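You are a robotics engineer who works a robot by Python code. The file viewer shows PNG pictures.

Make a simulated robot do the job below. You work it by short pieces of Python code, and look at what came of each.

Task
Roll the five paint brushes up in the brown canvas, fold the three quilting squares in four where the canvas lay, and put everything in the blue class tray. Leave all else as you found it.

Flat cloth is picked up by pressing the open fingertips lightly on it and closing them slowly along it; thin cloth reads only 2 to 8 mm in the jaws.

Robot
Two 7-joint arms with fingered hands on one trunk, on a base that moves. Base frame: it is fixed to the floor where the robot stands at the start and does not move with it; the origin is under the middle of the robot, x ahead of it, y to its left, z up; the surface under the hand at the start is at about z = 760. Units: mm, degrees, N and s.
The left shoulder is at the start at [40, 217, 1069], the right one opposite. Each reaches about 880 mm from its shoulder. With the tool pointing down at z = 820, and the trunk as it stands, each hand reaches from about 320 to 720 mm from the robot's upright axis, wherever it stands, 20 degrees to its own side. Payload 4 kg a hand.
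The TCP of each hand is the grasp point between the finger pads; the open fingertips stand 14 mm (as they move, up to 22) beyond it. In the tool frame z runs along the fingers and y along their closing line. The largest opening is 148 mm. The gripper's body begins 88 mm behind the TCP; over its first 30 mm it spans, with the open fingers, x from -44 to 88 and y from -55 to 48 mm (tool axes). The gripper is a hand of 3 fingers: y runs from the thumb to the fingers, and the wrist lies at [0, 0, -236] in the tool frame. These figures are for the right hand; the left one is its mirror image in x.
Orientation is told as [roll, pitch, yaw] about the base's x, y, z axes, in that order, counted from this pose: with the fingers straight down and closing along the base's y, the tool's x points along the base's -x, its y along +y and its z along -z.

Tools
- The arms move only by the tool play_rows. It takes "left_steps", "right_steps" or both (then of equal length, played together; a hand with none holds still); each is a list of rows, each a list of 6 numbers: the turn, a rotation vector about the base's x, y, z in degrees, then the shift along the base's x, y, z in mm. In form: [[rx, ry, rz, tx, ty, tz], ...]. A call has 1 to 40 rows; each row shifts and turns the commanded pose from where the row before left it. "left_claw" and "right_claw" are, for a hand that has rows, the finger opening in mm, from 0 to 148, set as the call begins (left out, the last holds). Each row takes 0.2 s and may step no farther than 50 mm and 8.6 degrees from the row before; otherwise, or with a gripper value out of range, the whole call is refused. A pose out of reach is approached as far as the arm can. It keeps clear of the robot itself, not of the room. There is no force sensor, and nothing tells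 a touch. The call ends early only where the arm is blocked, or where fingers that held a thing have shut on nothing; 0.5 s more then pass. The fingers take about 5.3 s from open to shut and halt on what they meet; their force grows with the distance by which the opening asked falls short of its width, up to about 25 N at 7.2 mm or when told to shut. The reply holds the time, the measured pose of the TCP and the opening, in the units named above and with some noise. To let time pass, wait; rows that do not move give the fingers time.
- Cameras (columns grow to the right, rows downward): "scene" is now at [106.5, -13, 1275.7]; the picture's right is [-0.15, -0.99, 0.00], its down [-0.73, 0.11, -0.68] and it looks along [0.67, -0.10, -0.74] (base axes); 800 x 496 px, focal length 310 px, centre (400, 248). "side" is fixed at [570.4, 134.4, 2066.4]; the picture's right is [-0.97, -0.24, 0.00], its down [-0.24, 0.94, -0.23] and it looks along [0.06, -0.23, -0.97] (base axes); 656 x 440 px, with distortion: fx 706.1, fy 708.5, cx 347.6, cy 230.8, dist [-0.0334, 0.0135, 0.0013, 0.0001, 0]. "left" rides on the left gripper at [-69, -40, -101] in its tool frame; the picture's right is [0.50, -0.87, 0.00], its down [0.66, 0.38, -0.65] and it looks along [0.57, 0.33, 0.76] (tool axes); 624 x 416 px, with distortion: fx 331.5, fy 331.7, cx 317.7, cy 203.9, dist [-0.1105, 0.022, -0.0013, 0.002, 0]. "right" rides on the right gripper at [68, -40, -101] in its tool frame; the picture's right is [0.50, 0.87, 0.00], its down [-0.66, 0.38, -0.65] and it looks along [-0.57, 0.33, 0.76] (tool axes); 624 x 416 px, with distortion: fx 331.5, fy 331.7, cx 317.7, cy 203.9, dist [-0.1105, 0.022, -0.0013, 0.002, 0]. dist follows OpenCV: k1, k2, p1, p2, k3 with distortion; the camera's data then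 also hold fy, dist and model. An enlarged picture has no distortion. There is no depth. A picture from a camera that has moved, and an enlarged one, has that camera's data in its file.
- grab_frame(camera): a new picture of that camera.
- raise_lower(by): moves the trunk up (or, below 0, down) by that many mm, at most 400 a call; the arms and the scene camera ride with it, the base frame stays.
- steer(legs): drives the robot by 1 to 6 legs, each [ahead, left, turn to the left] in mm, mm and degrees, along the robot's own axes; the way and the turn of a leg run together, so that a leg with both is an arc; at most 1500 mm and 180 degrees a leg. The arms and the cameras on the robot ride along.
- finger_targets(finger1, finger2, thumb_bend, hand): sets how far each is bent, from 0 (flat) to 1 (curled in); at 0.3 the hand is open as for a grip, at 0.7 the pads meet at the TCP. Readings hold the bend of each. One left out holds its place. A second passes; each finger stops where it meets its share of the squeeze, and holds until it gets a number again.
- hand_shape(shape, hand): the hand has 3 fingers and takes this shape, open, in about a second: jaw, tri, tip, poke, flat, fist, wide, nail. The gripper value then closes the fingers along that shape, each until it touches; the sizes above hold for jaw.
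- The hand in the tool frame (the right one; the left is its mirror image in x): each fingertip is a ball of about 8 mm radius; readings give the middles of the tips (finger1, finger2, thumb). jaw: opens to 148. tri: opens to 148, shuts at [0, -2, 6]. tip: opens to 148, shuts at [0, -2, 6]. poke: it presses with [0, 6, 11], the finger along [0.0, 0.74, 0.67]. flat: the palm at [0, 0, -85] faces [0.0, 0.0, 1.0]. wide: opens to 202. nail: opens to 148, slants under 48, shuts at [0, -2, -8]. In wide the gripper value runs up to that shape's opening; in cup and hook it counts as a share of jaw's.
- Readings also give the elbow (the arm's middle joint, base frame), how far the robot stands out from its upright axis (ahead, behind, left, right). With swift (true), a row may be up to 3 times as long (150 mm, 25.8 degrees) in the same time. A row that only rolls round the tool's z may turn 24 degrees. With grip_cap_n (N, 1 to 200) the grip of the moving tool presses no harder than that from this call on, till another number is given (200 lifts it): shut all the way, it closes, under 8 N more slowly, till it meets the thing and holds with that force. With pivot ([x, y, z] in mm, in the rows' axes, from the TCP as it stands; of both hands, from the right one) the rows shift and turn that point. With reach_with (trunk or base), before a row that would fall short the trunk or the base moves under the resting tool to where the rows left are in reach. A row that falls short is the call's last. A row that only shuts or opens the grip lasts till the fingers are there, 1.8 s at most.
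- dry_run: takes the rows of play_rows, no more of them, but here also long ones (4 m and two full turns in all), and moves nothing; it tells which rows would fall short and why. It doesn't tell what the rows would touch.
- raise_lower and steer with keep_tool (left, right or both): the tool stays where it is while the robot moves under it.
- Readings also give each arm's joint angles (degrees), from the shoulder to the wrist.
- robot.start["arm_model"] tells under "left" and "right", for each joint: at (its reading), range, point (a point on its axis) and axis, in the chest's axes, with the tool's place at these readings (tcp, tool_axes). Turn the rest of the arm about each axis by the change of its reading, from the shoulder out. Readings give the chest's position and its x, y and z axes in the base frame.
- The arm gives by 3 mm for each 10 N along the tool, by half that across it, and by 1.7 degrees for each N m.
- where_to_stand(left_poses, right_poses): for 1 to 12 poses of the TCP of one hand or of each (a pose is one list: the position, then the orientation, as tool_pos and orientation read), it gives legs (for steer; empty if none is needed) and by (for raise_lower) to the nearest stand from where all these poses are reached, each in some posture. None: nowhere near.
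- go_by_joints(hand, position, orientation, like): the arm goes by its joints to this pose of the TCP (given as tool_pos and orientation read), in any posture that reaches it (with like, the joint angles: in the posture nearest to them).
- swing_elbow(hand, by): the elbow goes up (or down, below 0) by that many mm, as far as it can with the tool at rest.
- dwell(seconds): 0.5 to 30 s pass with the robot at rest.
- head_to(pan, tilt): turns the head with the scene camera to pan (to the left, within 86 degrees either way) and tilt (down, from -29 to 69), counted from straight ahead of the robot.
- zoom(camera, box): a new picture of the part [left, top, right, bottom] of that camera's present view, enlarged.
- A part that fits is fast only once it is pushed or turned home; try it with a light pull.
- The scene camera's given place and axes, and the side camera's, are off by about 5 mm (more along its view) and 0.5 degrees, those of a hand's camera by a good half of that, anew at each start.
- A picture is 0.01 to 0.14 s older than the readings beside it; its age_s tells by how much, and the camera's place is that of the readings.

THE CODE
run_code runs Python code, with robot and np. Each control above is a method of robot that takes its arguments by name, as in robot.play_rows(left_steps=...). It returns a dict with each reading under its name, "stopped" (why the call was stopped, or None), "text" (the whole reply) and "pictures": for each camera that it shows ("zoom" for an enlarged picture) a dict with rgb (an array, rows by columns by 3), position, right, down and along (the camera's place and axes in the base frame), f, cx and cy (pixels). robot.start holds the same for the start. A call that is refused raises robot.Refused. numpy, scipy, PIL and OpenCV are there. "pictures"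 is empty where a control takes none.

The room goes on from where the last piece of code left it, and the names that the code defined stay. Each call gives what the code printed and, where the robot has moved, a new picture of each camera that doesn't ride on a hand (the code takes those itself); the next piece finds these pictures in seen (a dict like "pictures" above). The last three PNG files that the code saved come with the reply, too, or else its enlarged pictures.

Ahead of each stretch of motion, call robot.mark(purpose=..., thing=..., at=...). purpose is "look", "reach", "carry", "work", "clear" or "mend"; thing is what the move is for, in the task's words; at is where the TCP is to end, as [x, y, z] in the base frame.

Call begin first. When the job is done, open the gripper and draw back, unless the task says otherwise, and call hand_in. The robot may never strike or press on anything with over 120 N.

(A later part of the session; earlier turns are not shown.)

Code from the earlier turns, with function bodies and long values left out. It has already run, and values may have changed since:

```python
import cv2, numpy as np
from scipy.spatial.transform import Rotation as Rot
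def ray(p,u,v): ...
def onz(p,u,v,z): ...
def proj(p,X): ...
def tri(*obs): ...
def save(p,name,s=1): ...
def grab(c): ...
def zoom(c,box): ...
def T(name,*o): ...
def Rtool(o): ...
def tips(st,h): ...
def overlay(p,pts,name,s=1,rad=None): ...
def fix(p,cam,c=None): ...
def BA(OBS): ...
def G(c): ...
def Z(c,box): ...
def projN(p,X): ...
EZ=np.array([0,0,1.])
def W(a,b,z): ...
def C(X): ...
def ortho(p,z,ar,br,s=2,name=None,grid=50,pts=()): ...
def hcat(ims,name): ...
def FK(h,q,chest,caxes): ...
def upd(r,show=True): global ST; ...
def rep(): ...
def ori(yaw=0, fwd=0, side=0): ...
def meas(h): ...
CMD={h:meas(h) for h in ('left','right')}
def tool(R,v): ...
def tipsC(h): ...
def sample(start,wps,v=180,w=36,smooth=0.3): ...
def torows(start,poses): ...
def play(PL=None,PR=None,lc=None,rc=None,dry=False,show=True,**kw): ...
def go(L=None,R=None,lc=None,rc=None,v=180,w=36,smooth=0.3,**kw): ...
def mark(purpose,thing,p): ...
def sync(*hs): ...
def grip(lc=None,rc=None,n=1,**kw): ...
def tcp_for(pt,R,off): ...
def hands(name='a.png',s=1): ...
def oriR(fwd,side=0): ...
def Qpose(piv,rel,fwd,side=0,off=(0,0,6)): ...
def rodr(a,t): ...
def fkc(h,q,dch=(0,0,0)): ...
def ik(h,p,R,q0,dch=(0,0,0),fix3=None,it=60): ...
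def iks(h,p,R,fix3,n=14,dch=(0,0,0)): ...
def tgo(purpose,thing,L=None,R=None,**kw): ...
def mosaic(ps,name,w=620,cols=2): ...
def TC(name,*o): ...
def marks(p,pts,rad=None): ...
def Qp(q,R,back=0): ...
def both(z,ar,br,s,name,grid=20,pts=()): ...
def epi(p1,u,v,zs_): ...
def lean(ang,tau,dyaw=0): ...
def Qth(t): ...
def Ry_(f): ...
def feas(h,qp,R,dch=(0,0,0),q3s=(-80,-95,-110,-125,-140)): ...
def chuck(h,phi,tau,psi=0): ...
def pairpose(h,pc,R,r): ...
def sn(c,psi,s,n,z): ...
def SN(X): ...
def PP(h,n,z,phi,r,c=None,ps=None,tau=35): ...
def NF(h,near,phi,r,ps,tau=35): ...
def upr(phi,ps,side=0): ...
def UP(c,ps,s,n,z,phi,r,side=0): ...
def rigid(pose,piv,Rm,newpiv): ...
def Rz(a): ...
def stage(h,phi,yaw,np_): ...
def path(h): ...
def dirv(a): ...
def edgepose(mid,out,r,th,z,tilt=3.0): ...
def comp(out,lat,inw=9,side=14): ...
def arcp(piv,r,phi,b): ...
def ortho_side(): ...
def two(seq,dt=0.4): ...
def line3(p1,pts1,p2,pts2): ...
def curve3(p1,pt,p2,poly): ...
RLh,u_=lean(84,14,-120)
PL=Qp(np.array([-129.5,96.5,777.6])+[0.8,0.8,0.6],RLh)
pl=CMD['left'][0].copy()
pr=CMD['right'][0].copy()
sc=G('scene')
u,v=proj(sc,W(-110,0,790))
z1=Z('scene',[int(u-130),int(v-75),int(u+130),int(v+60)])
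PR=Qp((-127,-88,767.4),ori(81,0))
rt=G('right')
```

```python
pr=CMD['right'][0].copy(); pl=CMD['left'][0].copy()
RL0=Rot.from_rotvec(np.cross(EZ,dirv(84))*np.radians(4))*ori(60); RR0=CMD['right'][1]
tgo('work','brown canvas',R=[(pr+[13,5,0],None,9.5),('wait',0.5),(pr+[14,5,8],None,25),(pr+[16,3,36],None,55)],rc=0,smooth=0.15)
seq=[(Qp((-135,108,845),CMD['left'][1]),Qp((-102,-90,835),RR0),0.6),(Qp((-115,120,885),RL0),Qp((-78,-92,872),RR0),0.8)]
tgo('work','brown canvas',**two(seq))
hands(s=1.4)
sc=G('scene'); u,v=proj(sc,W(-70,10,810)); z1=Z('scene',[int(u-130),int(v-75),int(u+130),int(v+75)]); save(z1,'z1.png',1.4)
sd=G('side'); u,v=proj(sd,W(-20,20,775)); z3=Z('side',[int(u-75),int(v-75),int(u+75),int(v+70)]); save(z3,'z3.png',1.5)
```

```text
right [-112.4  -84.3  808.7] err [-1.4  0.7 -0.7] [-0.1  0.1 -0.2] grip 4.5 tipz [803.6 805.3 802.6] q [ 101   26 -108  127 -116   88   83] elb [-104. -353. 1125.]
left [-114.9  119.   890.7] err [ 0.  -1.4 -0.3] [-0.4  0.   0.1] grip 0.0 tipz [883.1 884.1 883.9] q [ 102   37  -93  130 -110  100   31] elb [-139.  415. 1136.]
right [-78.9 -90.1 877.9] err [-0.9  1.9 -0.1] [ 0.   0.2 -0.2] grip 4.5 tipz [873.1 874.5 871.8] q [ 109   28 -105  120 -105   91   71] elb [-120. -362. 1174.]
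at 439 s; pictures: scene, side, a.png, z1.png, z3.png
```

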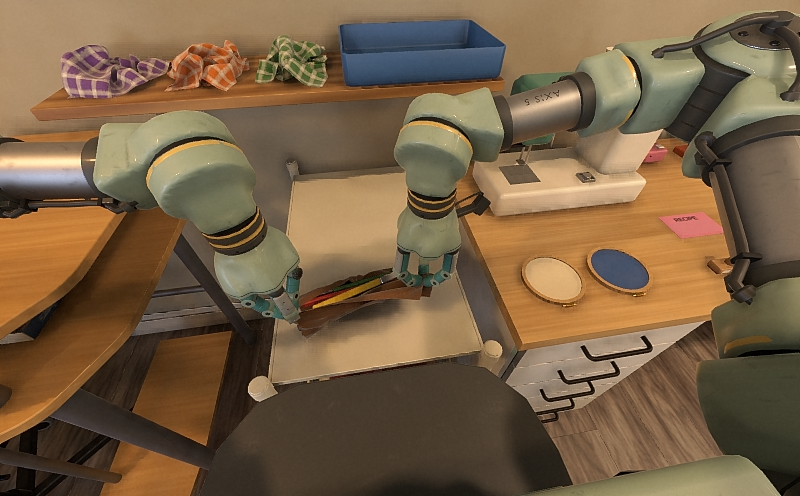

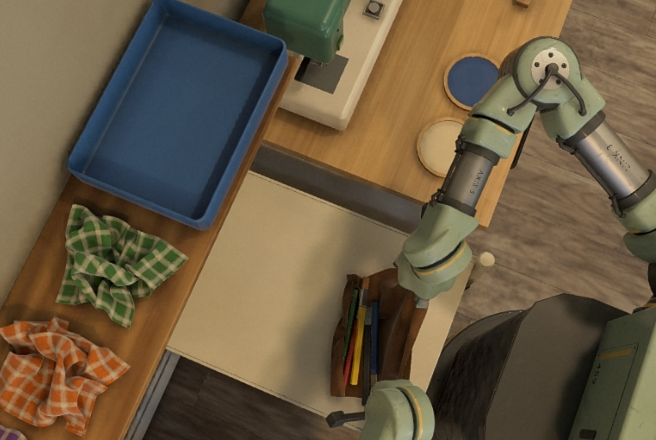

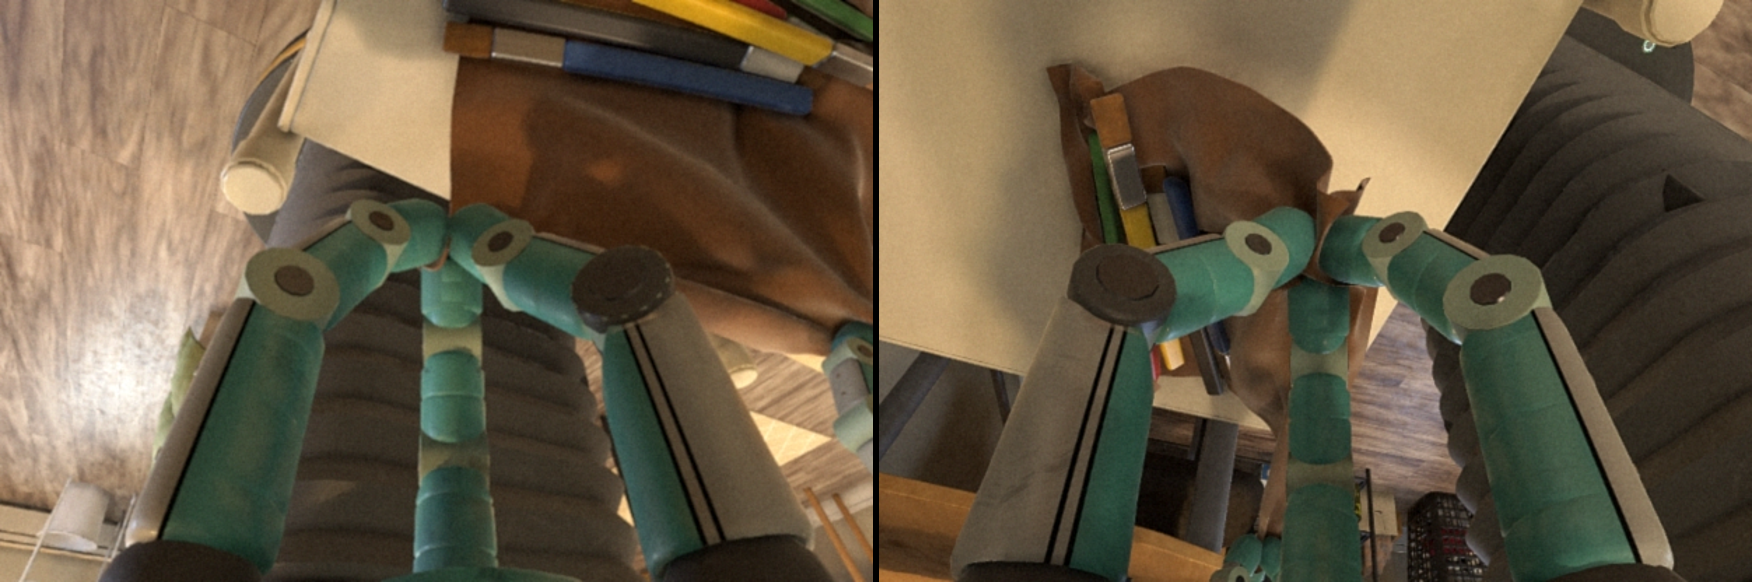

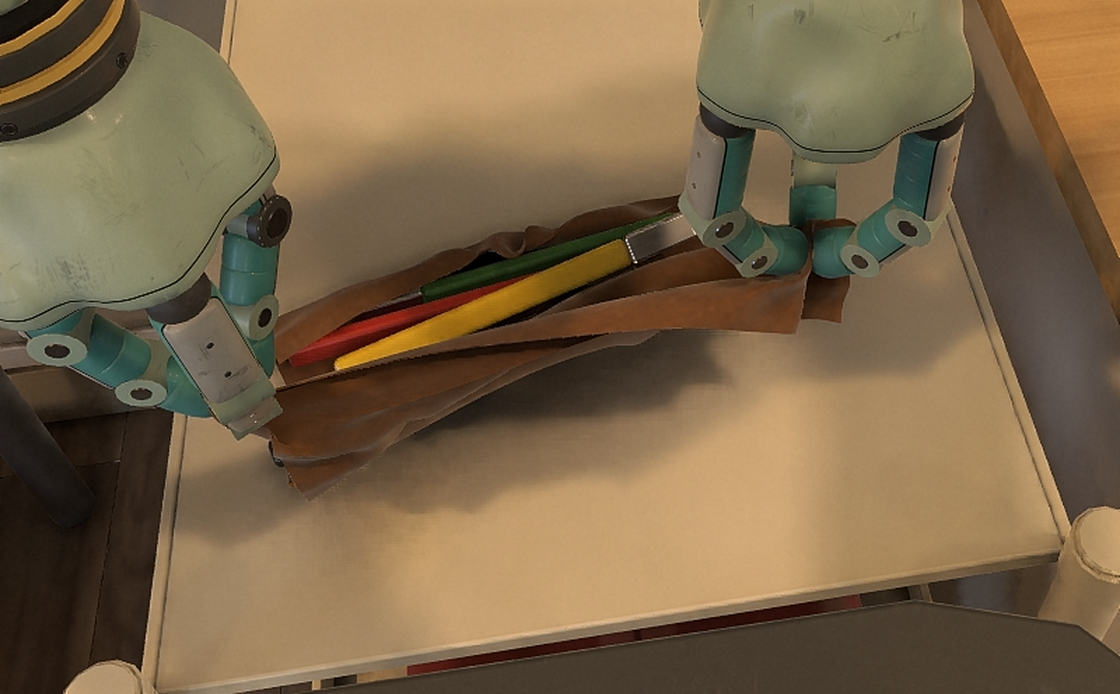

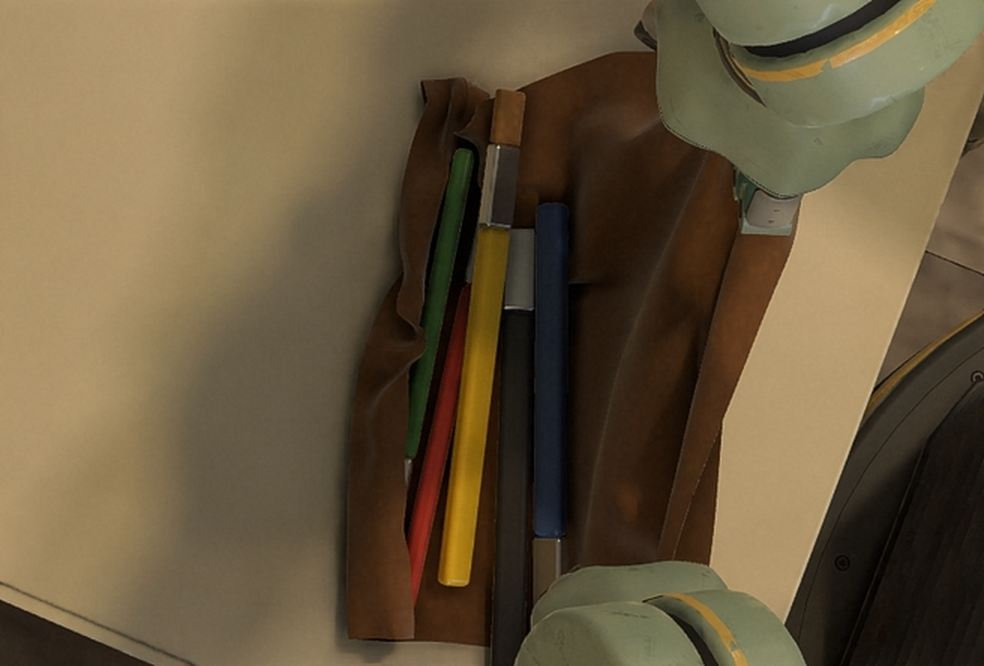

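```python
seq=[(Qp((-92,123,905),RL0),Qp((-52,-90,888),RR0),0.6),(Qp((-62,126,920),RL0),Qp((-25,-88,898),RR0),0.6),(Qp((-30,128,926),RL0),Qp((2,-86,903),RR0),0.7)]
tgo('work','brown canvas',**two(seq))
hands(s=1.4)
sc=G('scene'); u,v=proj(sc,W(-30,20,830)); z1=Z('scene',[int(u-120),int(v-70),int(u+120),int(v+70)]); save(z1,'z1.png',1.2)
sd=G('side'); u,v=proj(sd,W(-10,30,775)); z3=Z('side',[int(u-75),int(v-75),int(u+75),int(v+70)]); save(z3,'z3.png',1.5)
```

```text
left [-31.2 126.6 931. ] err [-1.2 -1.8 -1. ] [-0.3  0.1  0.1] grip 0.0 tipz [923.4 924.4 924.2] q [ 107   35  -95  110 -106  104   12] elb [-138.  403. 1162.]
right [  1.2 -83.5 909.1] err [-0.8  2.5  0.1] [ 0.1  0.2 -0.2] grip 4.5 tipz [904.3 905.7 903. ] q [ 111   24 -106  101 -101   95   53] elb [-115. -338. 1188.]
at 444 s; pictures: scene, side, a.png, z1.png, z3.png
```

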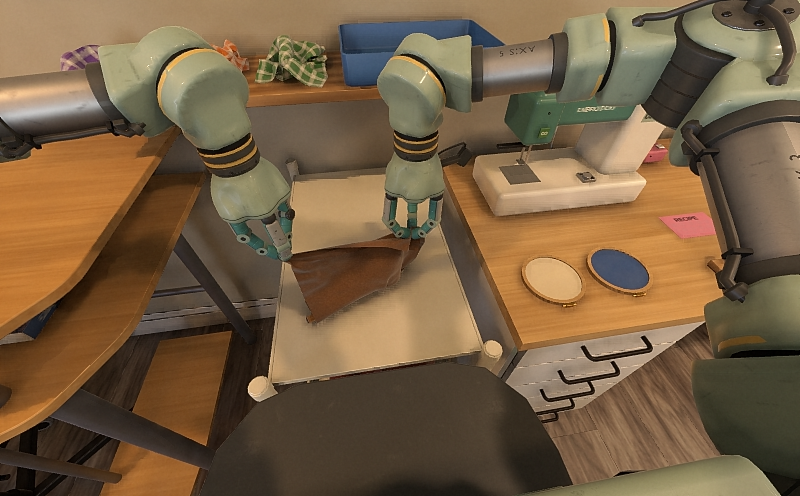

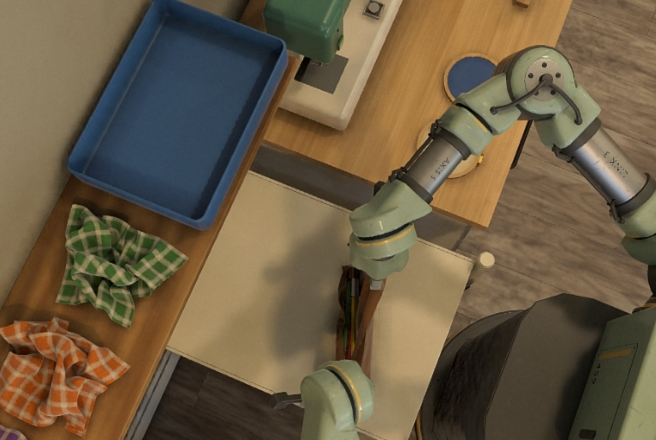

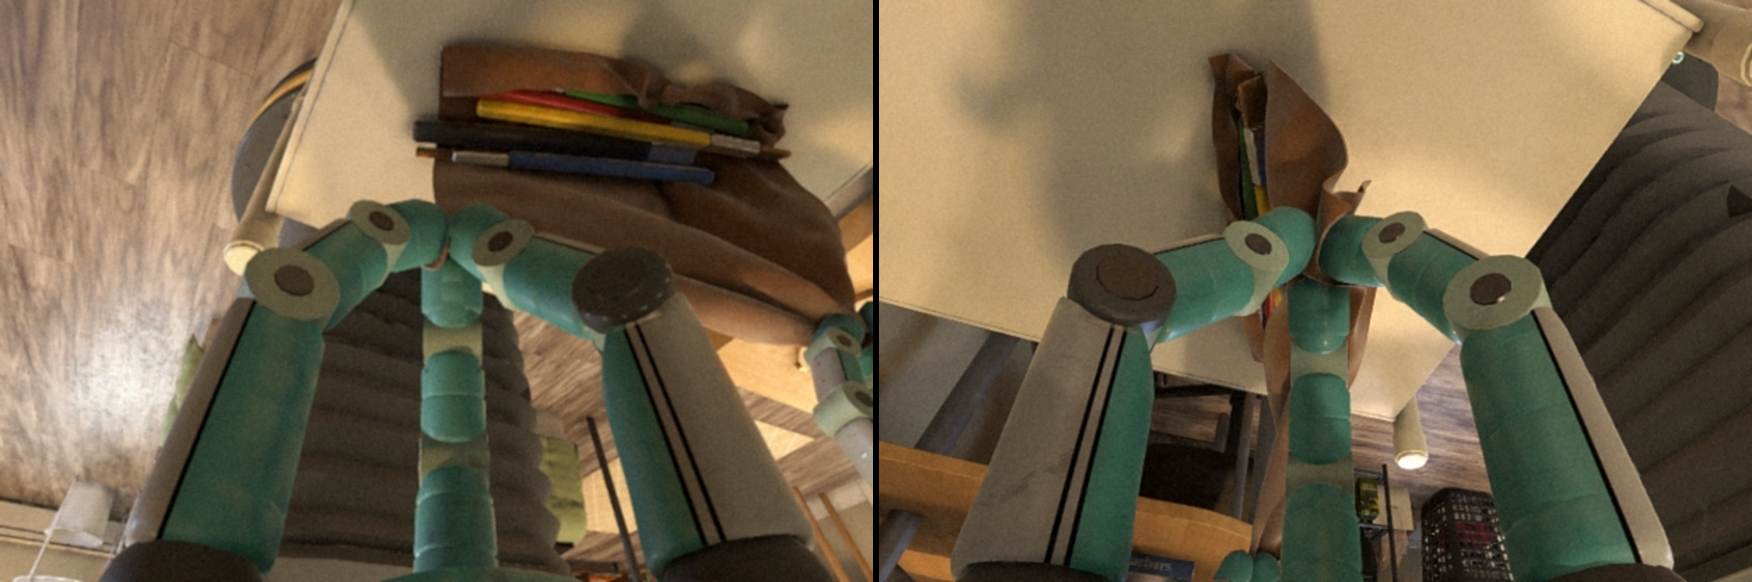

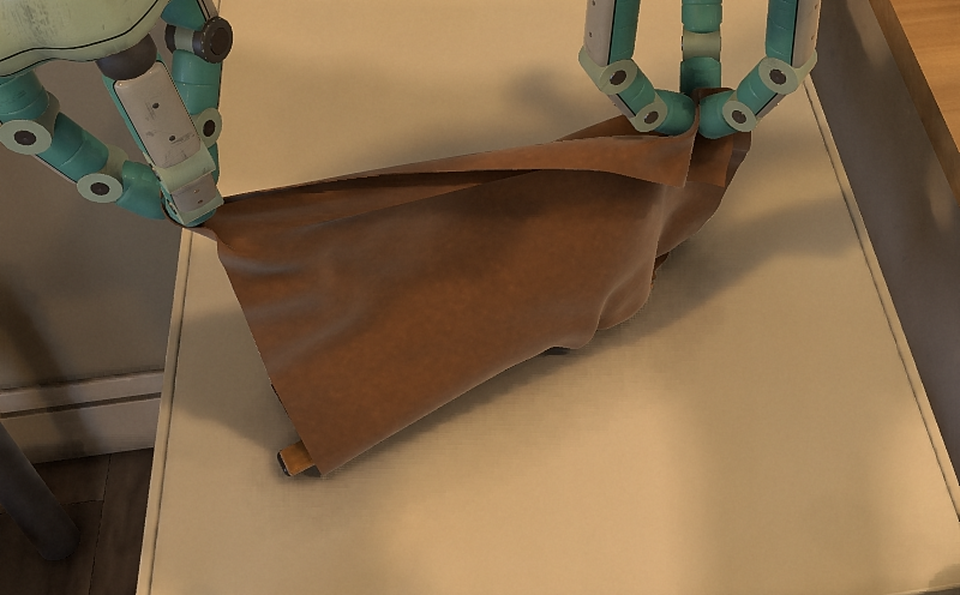

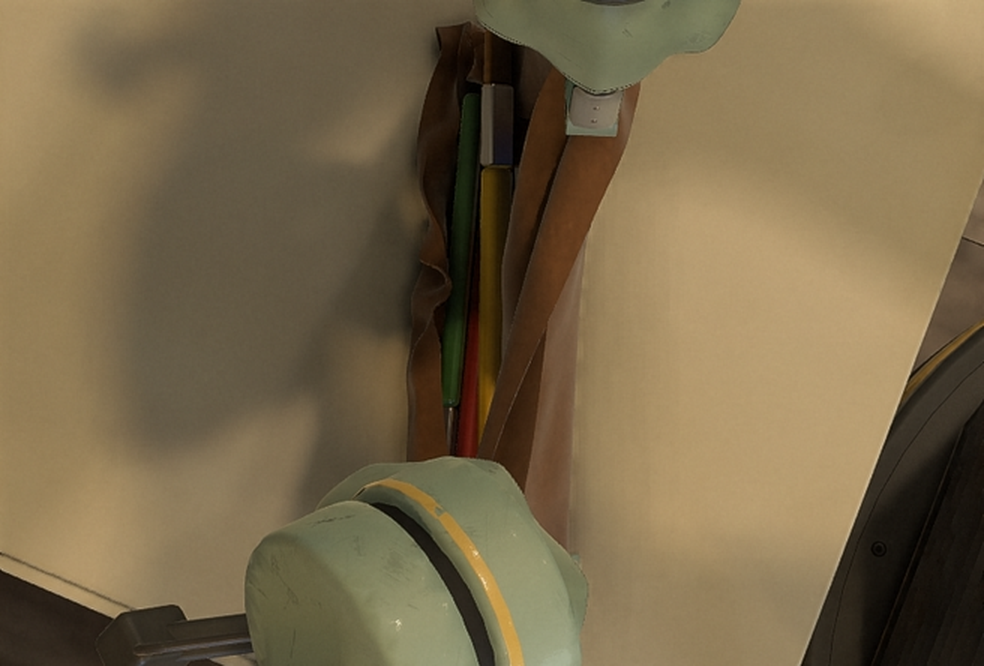

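```python
lf=G('left'); z2=Z('left',[270,10,600,230]); save(z2,'z2.png',2)
ortho(z2,770,(-120,60),(-90,170),4,'o.png',grid=20)
TC('blue tip',(z2,*( np.array(proj(z2,onz(lf,417/1.4,152/1.4,775))).ravel())),(z1,283/1.2,460/1.2))
```

```text
blue tip [-72.  114.  784.7] [0.9, 0.9]
at 445 s; pictures: z2.png, o.png
```

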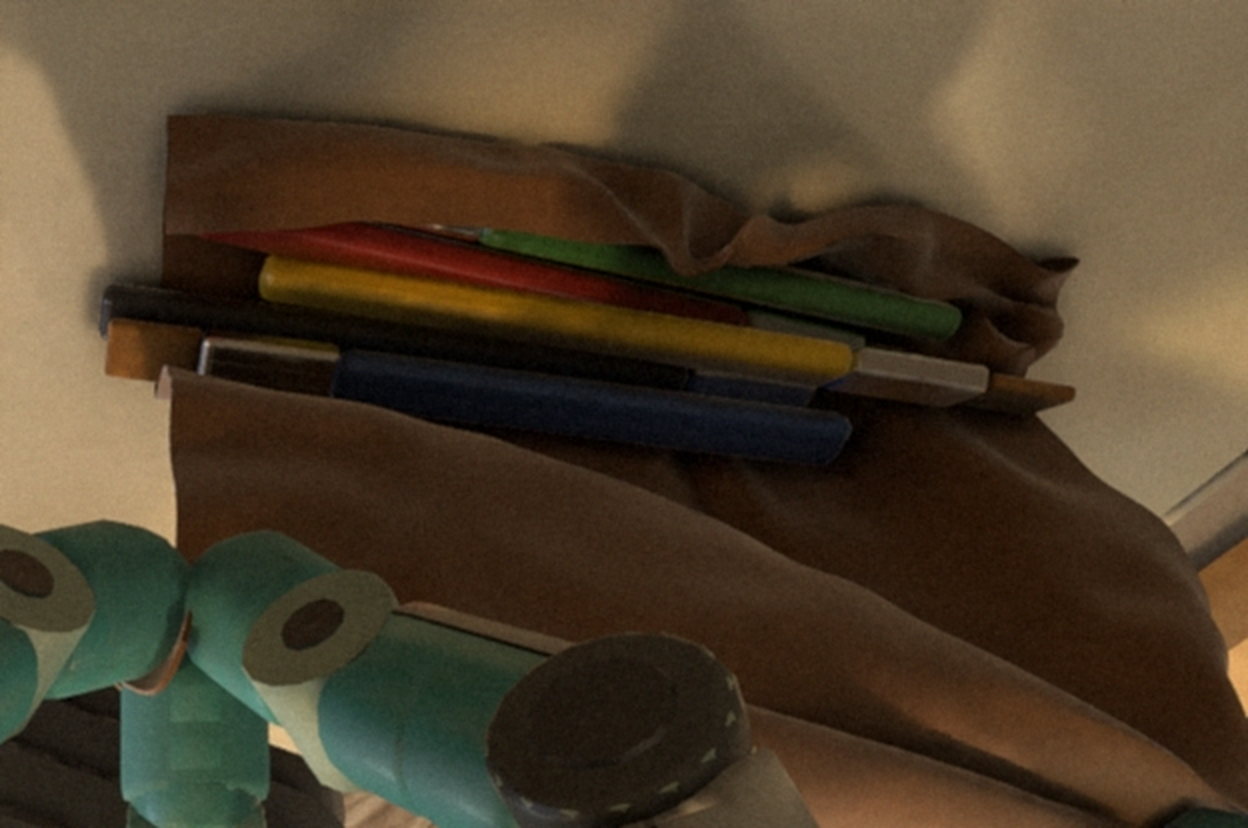

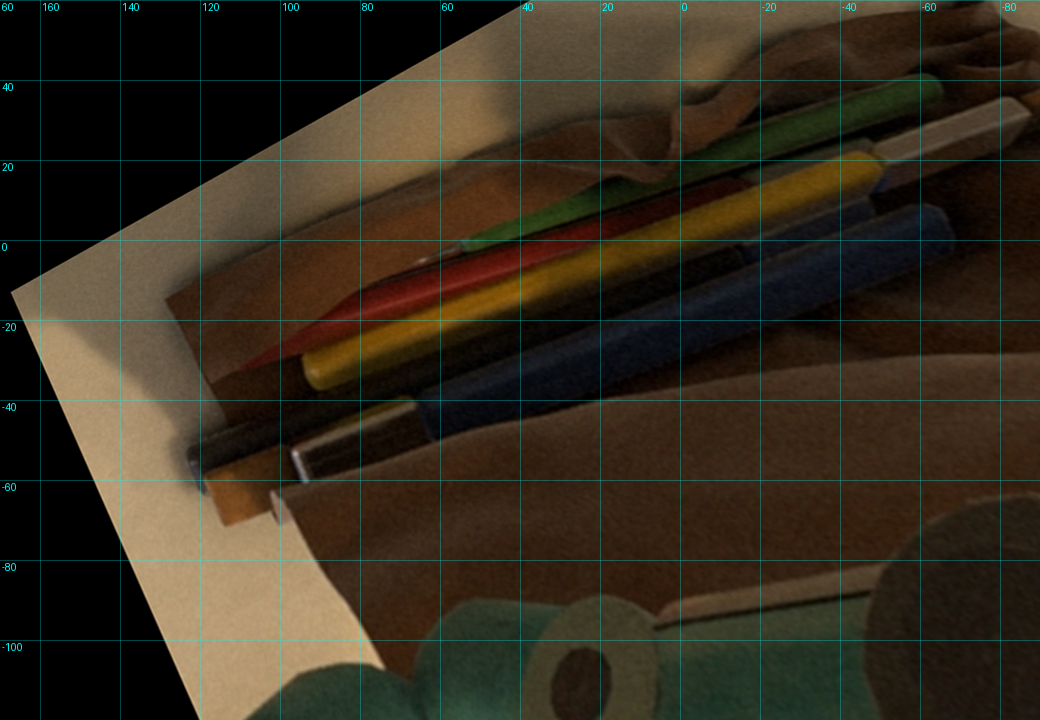

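```python
nb=dirv(20); ub=dirv(110)
def BF(n,u,z): return n*nb+u*ub+np.array([0,0,z])
seq=[(Qp(BF(8,132,935),RL0),Qp(BF(-15,-80,913),RR0),0.6),(Qp(BF(10,134,944),RL0),Qp(BF(0,-80,921),RR0),0.7)]
tgo('work','brown canvas',**two(seq))
lf=G('left'); z2=Z('left',[270,10,600,230]); save(z2,'z2.png',2)
ortho(z2,772,(-100,80),(-110,170),4,'o.png',grid=20)
sd=G('side'); u,v=proj(sd,W(0,20,775)); z3=Z('side',[int(u-75),int(v-75),int(u+75),int(v+70)]); save(z3,'z3.png',1.5)
```

```text
left [-37.2 128.  949.5] err [-0.8 -1.8 -0.5] [-0.3  0.1  0.1] grip 0.0 tipz [941.9 942.9 942.7] q [ 109   35  -94  110 -105  105   11] elb [-142.  405. 1174.]
right [ 26.4 -73.4 927.1] err [-1.   1.8  0.1] [ 0.   0.2 -0.2] grip 4.5 tipz [922.3 923.7 921. ] q [ 112   21 -106   93  -99   98   47] elb [-111. -318. 1197.]
at 447 s; pictures: scene, side, z2.png, o.png, z3.png
```

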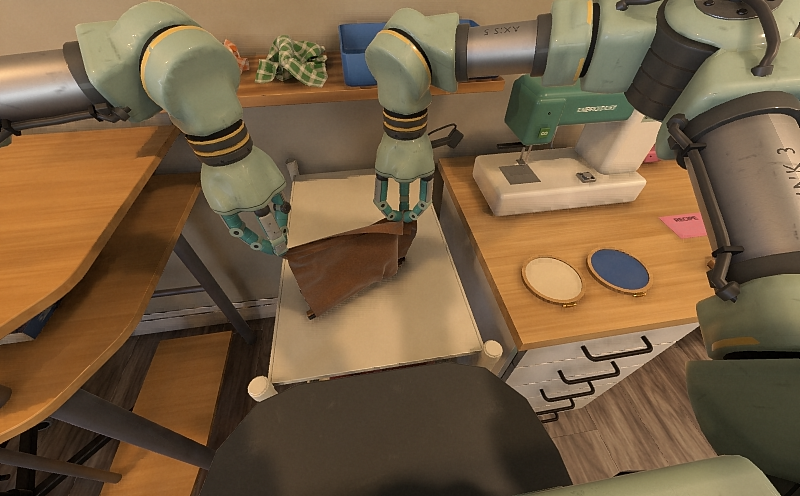

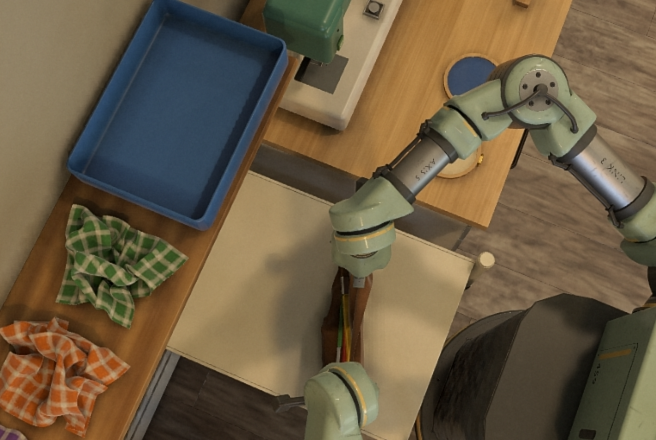

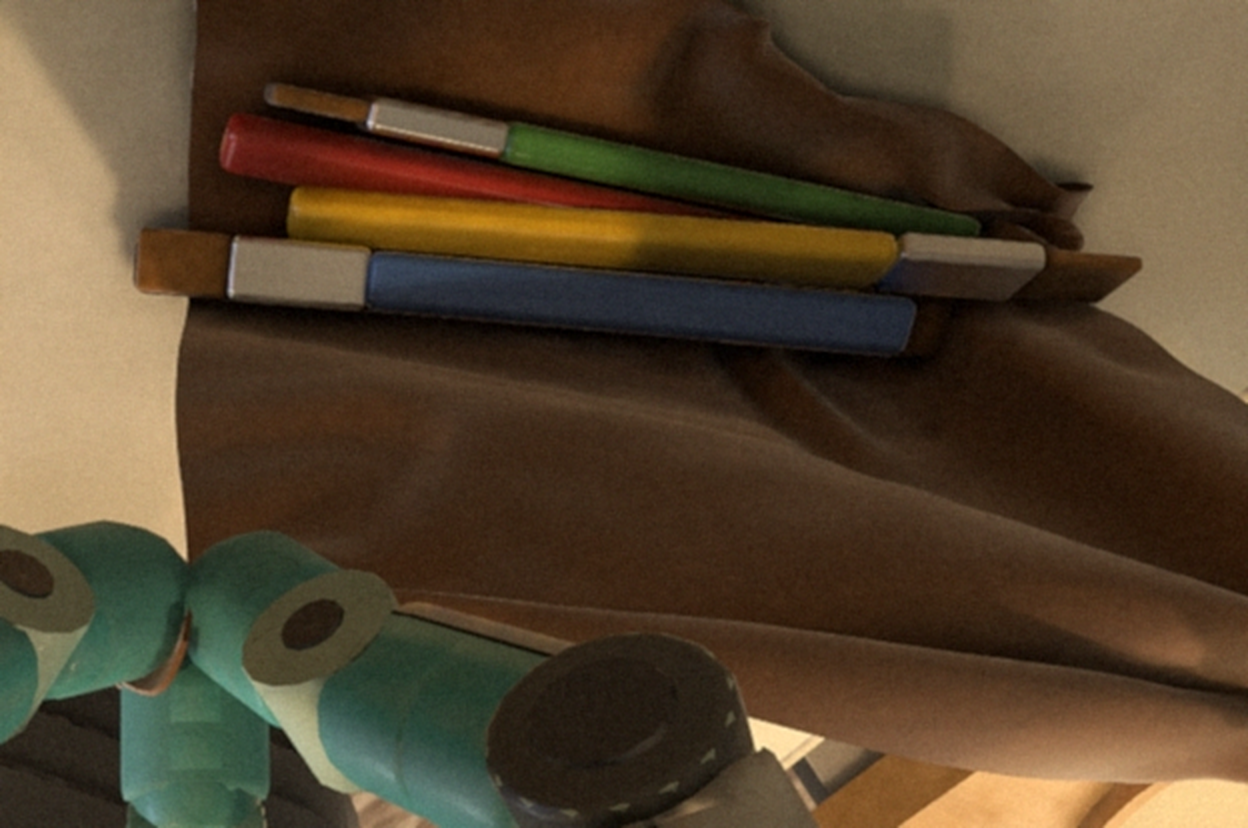

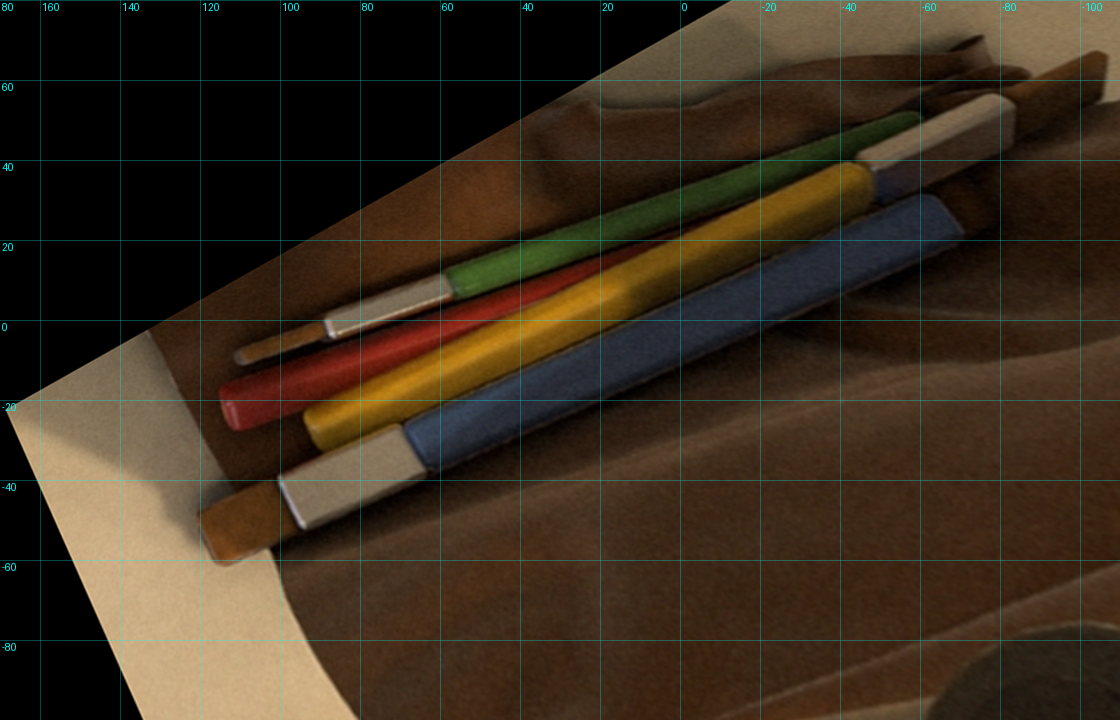

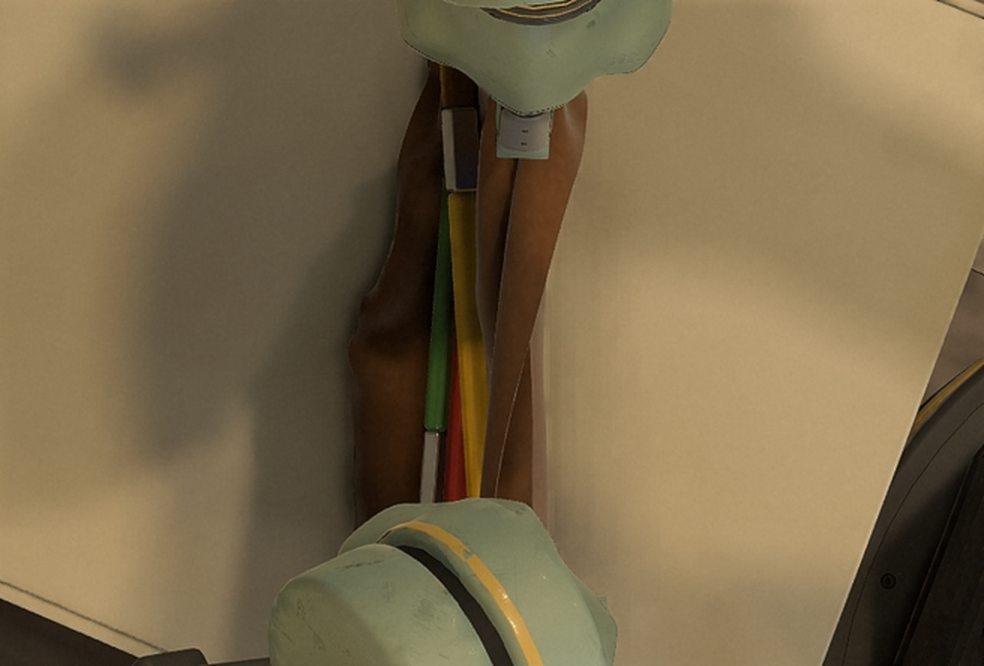

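```python
seq=[(Qp((-90,112,938),RL0),Qp((-25,-88,912),RR0),0.6),(Qp((-138,100,915),RL0),Qp((-75,-100,885),RR0),0.6),(Qp((-143,98,865),RL0),Qp((-110,-106,845),RR0),0.6),
     (Qp((-138,100,820),RL0),Qp((-128,-108,805),RR0),0.6),(Qp((-118,102,790),RL0),Qp((-134,-108,780),RR0),0.6)]
tgo('mend','brown canvas',**two(seq))
pl=CMD['left'][0].copy(); pr=CMD['right'][0].copy()
tgo('clear','brown canvas',L=[('wait',0.6),(pl+[0,4,14],None,25),(pl+[30,15,65],ori(75,0),80),((10,140,860),ori(95,0),110)],R=[('wait',0.6),(pr+[0,-2,14],None,25),(pr+[30,-5,65],None,80),((70,-95,860),ori(90,0),150)],lc=34,rc=34)
hands(s=1.4)
both(768,(-180,110),(-170,190),2.6,'top.png',grid=20)
```

```text
left [-118.5  100.9  795.1] err [-0.6 -1.5 -0.9] [-0.3  0.1  0.1] grip 0.0 tipz [787.5 788.5 788.3] q [  92   33 -101  130 -123   92   39] elb [-119.  394. 1076.]
right [-135.  -106.4  785.7] err [-1.   1.6 -0.3] [ 0.   0.1 -0.2] grip 4.5 tipz [780.9 782.3 780.2] q [  99   30 -111  133 -121   86   87] elb [-109. -371. 1110.]
left [  9.1 139.4 858.7] err [-0.9 -0.6 -1.3] [-0.3  0.2 -0.2] grip 34.7 tipz [853.7 852.5 853.3] q [  99   33  -98  103 -115  102   43] elb [-120.  390. 1117.]
right [ 69.3 -94.1 859.7] err [-0.7  0.9 -0.3] [ 0.   0.  -0.1] grip 35.4 tipz [854.6 853.3 852.9] q [ 106   20 -111   85 -101   91   33] elb [ -98. -316. 1155.]
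at 456 s; pictures: scene, side, a.png, top.png
```

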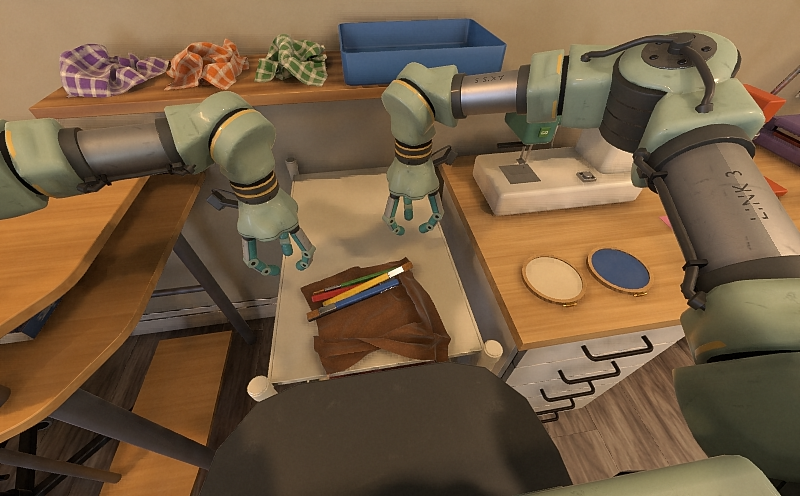

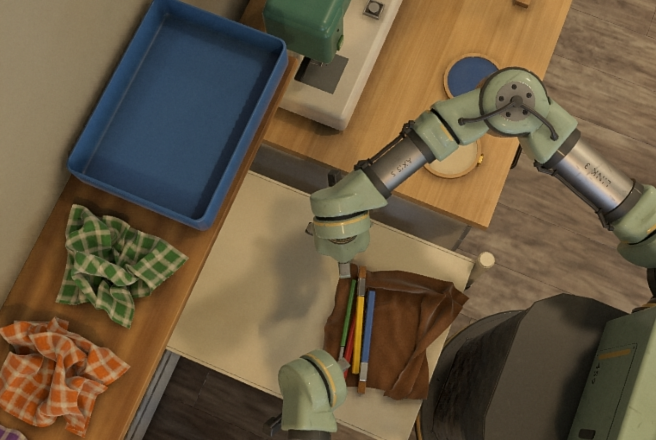

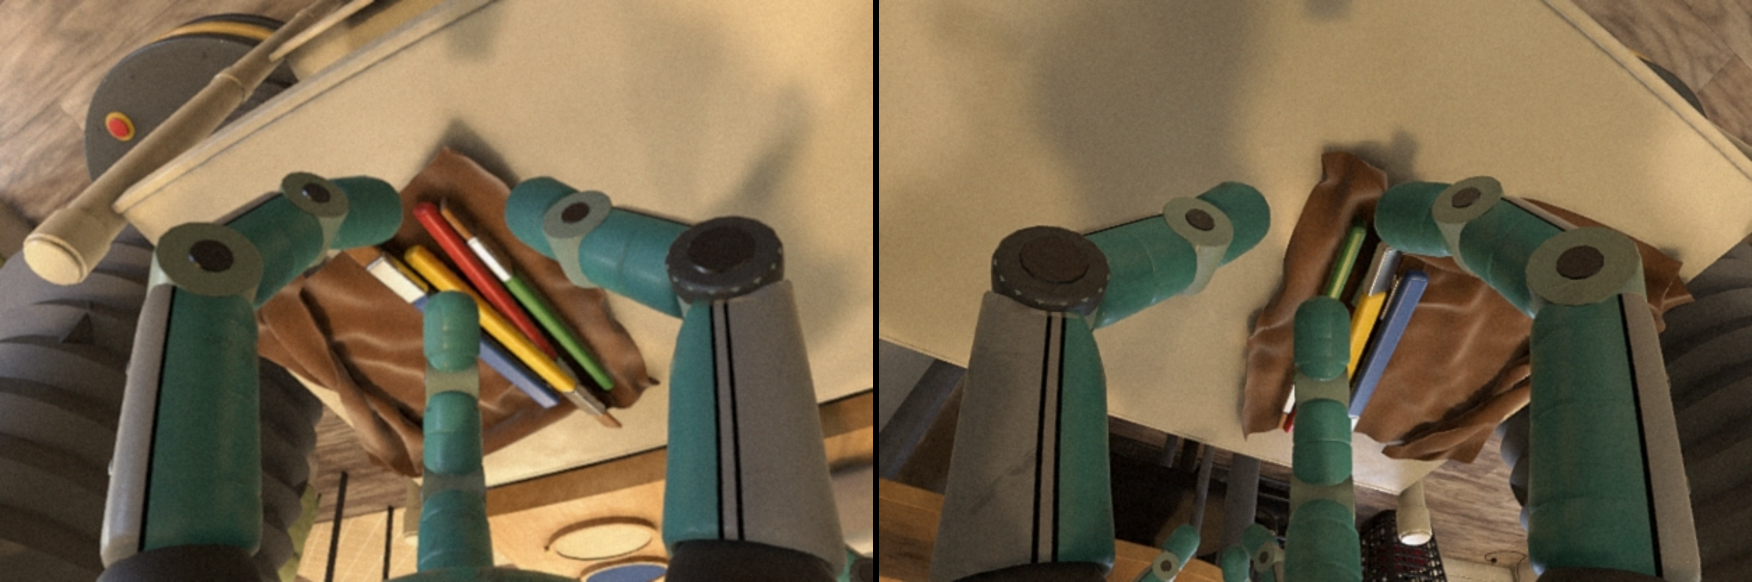

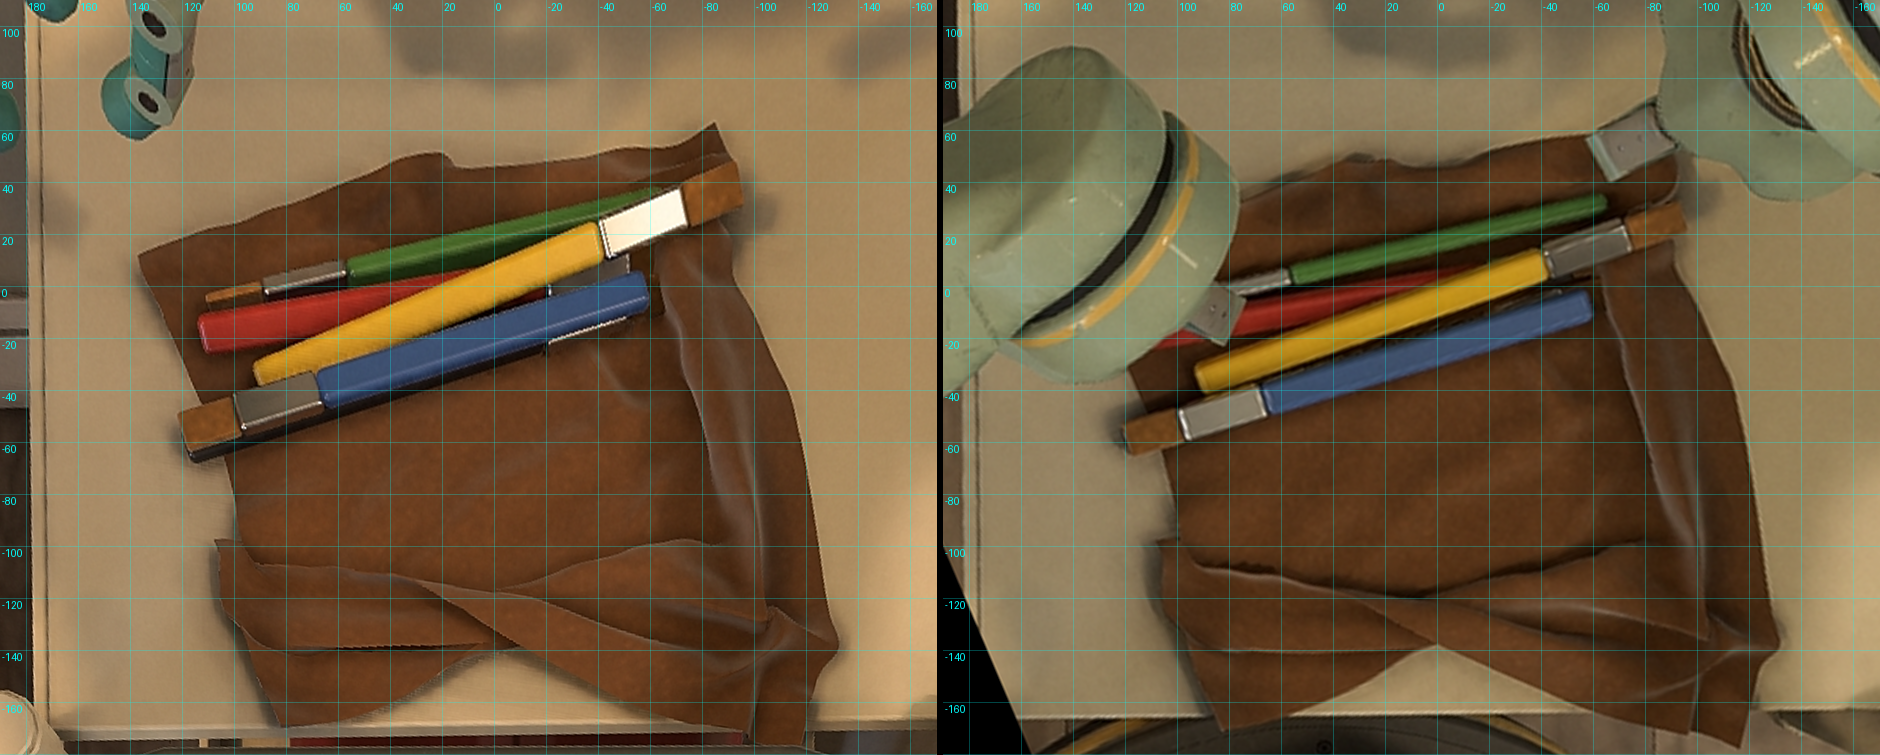

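```python
lf=G('left'); sc=G('scene'); rt=G('right')
u,v=proj(rt,W(45,-70,768)); z4=Z('right',[int(u-70),int(v-50),int(u+70),int(v+45)]); save(z4,'z4.png',1.6)
u,v=proj(sc,W(45,-70,770)); z1=Z('scene',[int(u-24),int(v-15),int(u+24),int(v+15)]); save(z1,'z1.png',1.2)
u,v=proj(lf,W(0,115,768)); z2=Z('left',[int(u-65),int(v-45),int(u+75),int(v+50)]); save(z2,'z2.png',1.6)
u,v=proj(lf,W(45,-70,770)); z5=Z('left',[int(u-35),int(v-25),int(u+35),int(v+25)])
u,v=proj(sc,W(0,115,768)); z6=Z('scene',[int(u-24),int(v-15),int(u+24),int(v+15)])
```

```text
at 456 s; pictures: z4.png, z1.png, z2.png
```

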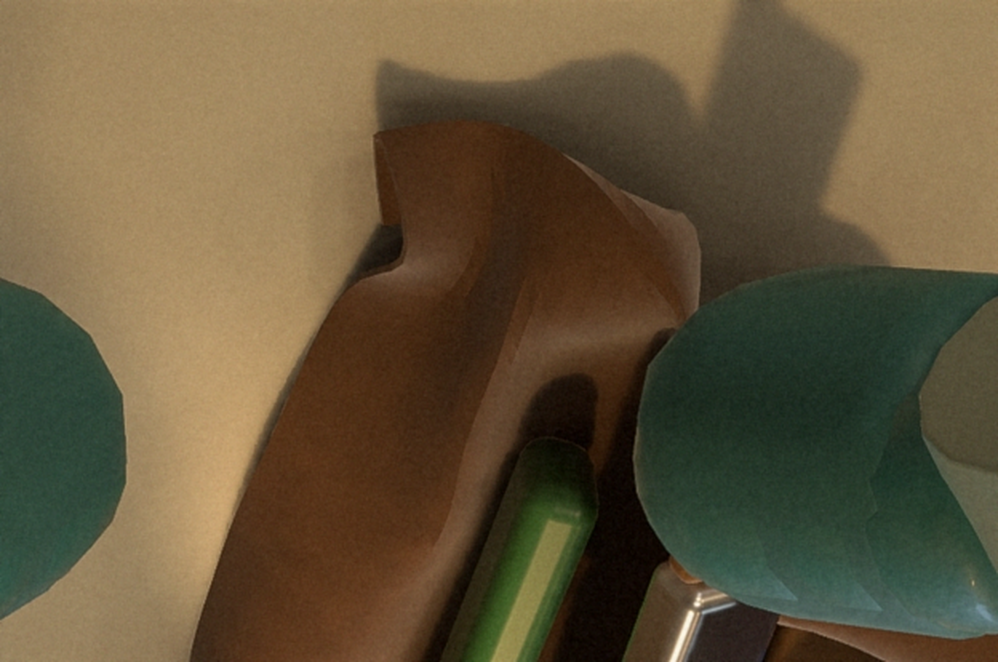

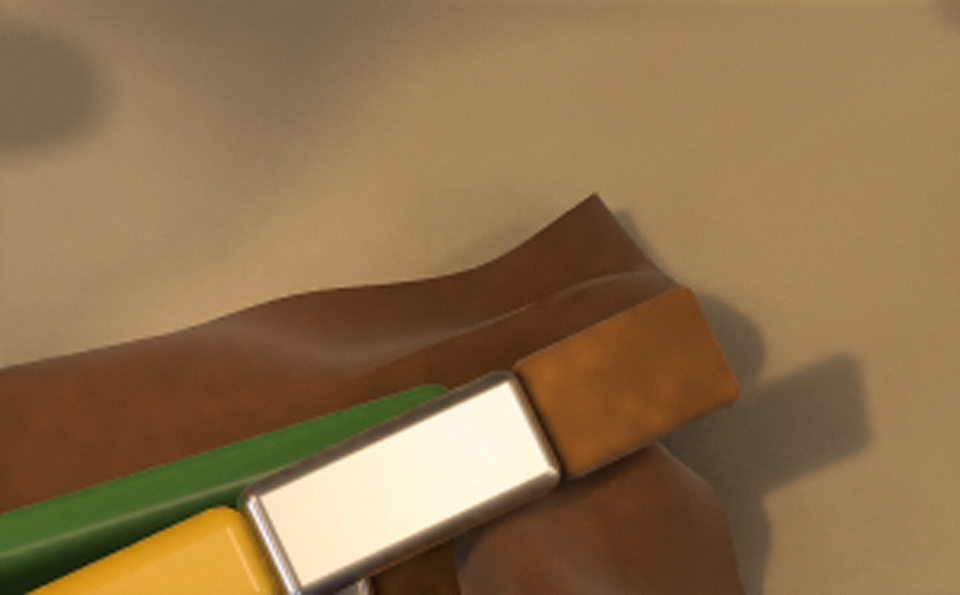

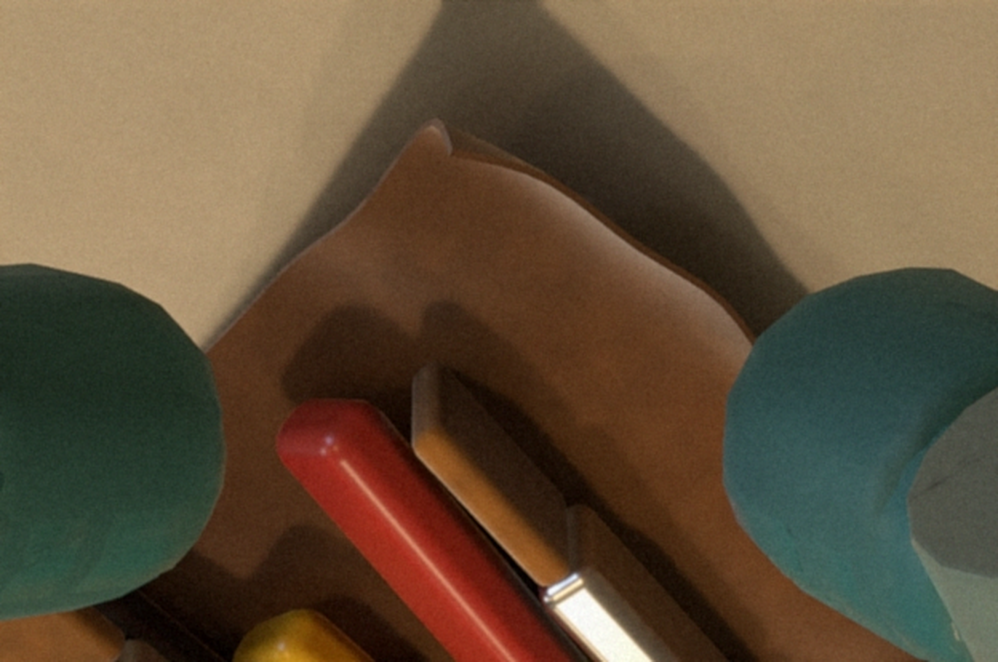

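```python
save(z5,'z5.png',1.4); save(z6,'z6.png',1.2)
```

```text
at 456 s; pictures: z5.png, z6.png
```

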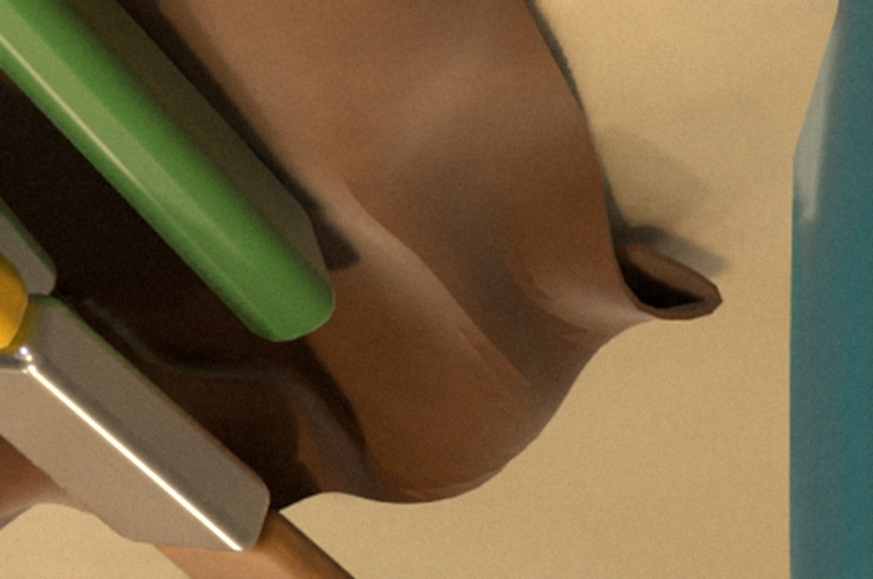

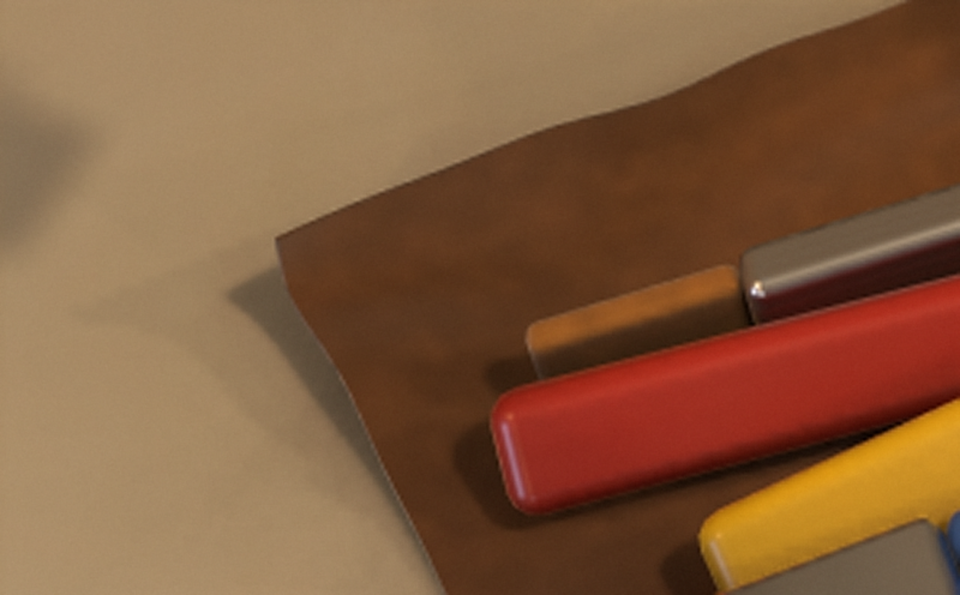

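```python
print(meas('left'), meas('right'))
```

```text
(array([  9.1, 139.4, 858.7]), Rotation.from_matrix(array([[-0.1, -1. ,  0. ],
                            [ 1. , -0.1,  0. ],
                            [-0. ,  0. ,  1. ]]))) (array([ 69.3, -94.1, 859.7]), Rotation.from_matrix(array([[ 0., -1.,  0.],
                            [ 1.,  0.,  0.],
                            [ 0.,  0.,  1.]])))
at 456 s; pictures: none, as the robot has not moved
```

```python
s=G('scene'); save(s,'s.png',1.5)
both(765,(-200,120),(-200,200),2,'b.png',grid=40)
ps=hands('h.png',1.3)
```

```text
at 456 s; pictures: s.png, b.png, h.png
```

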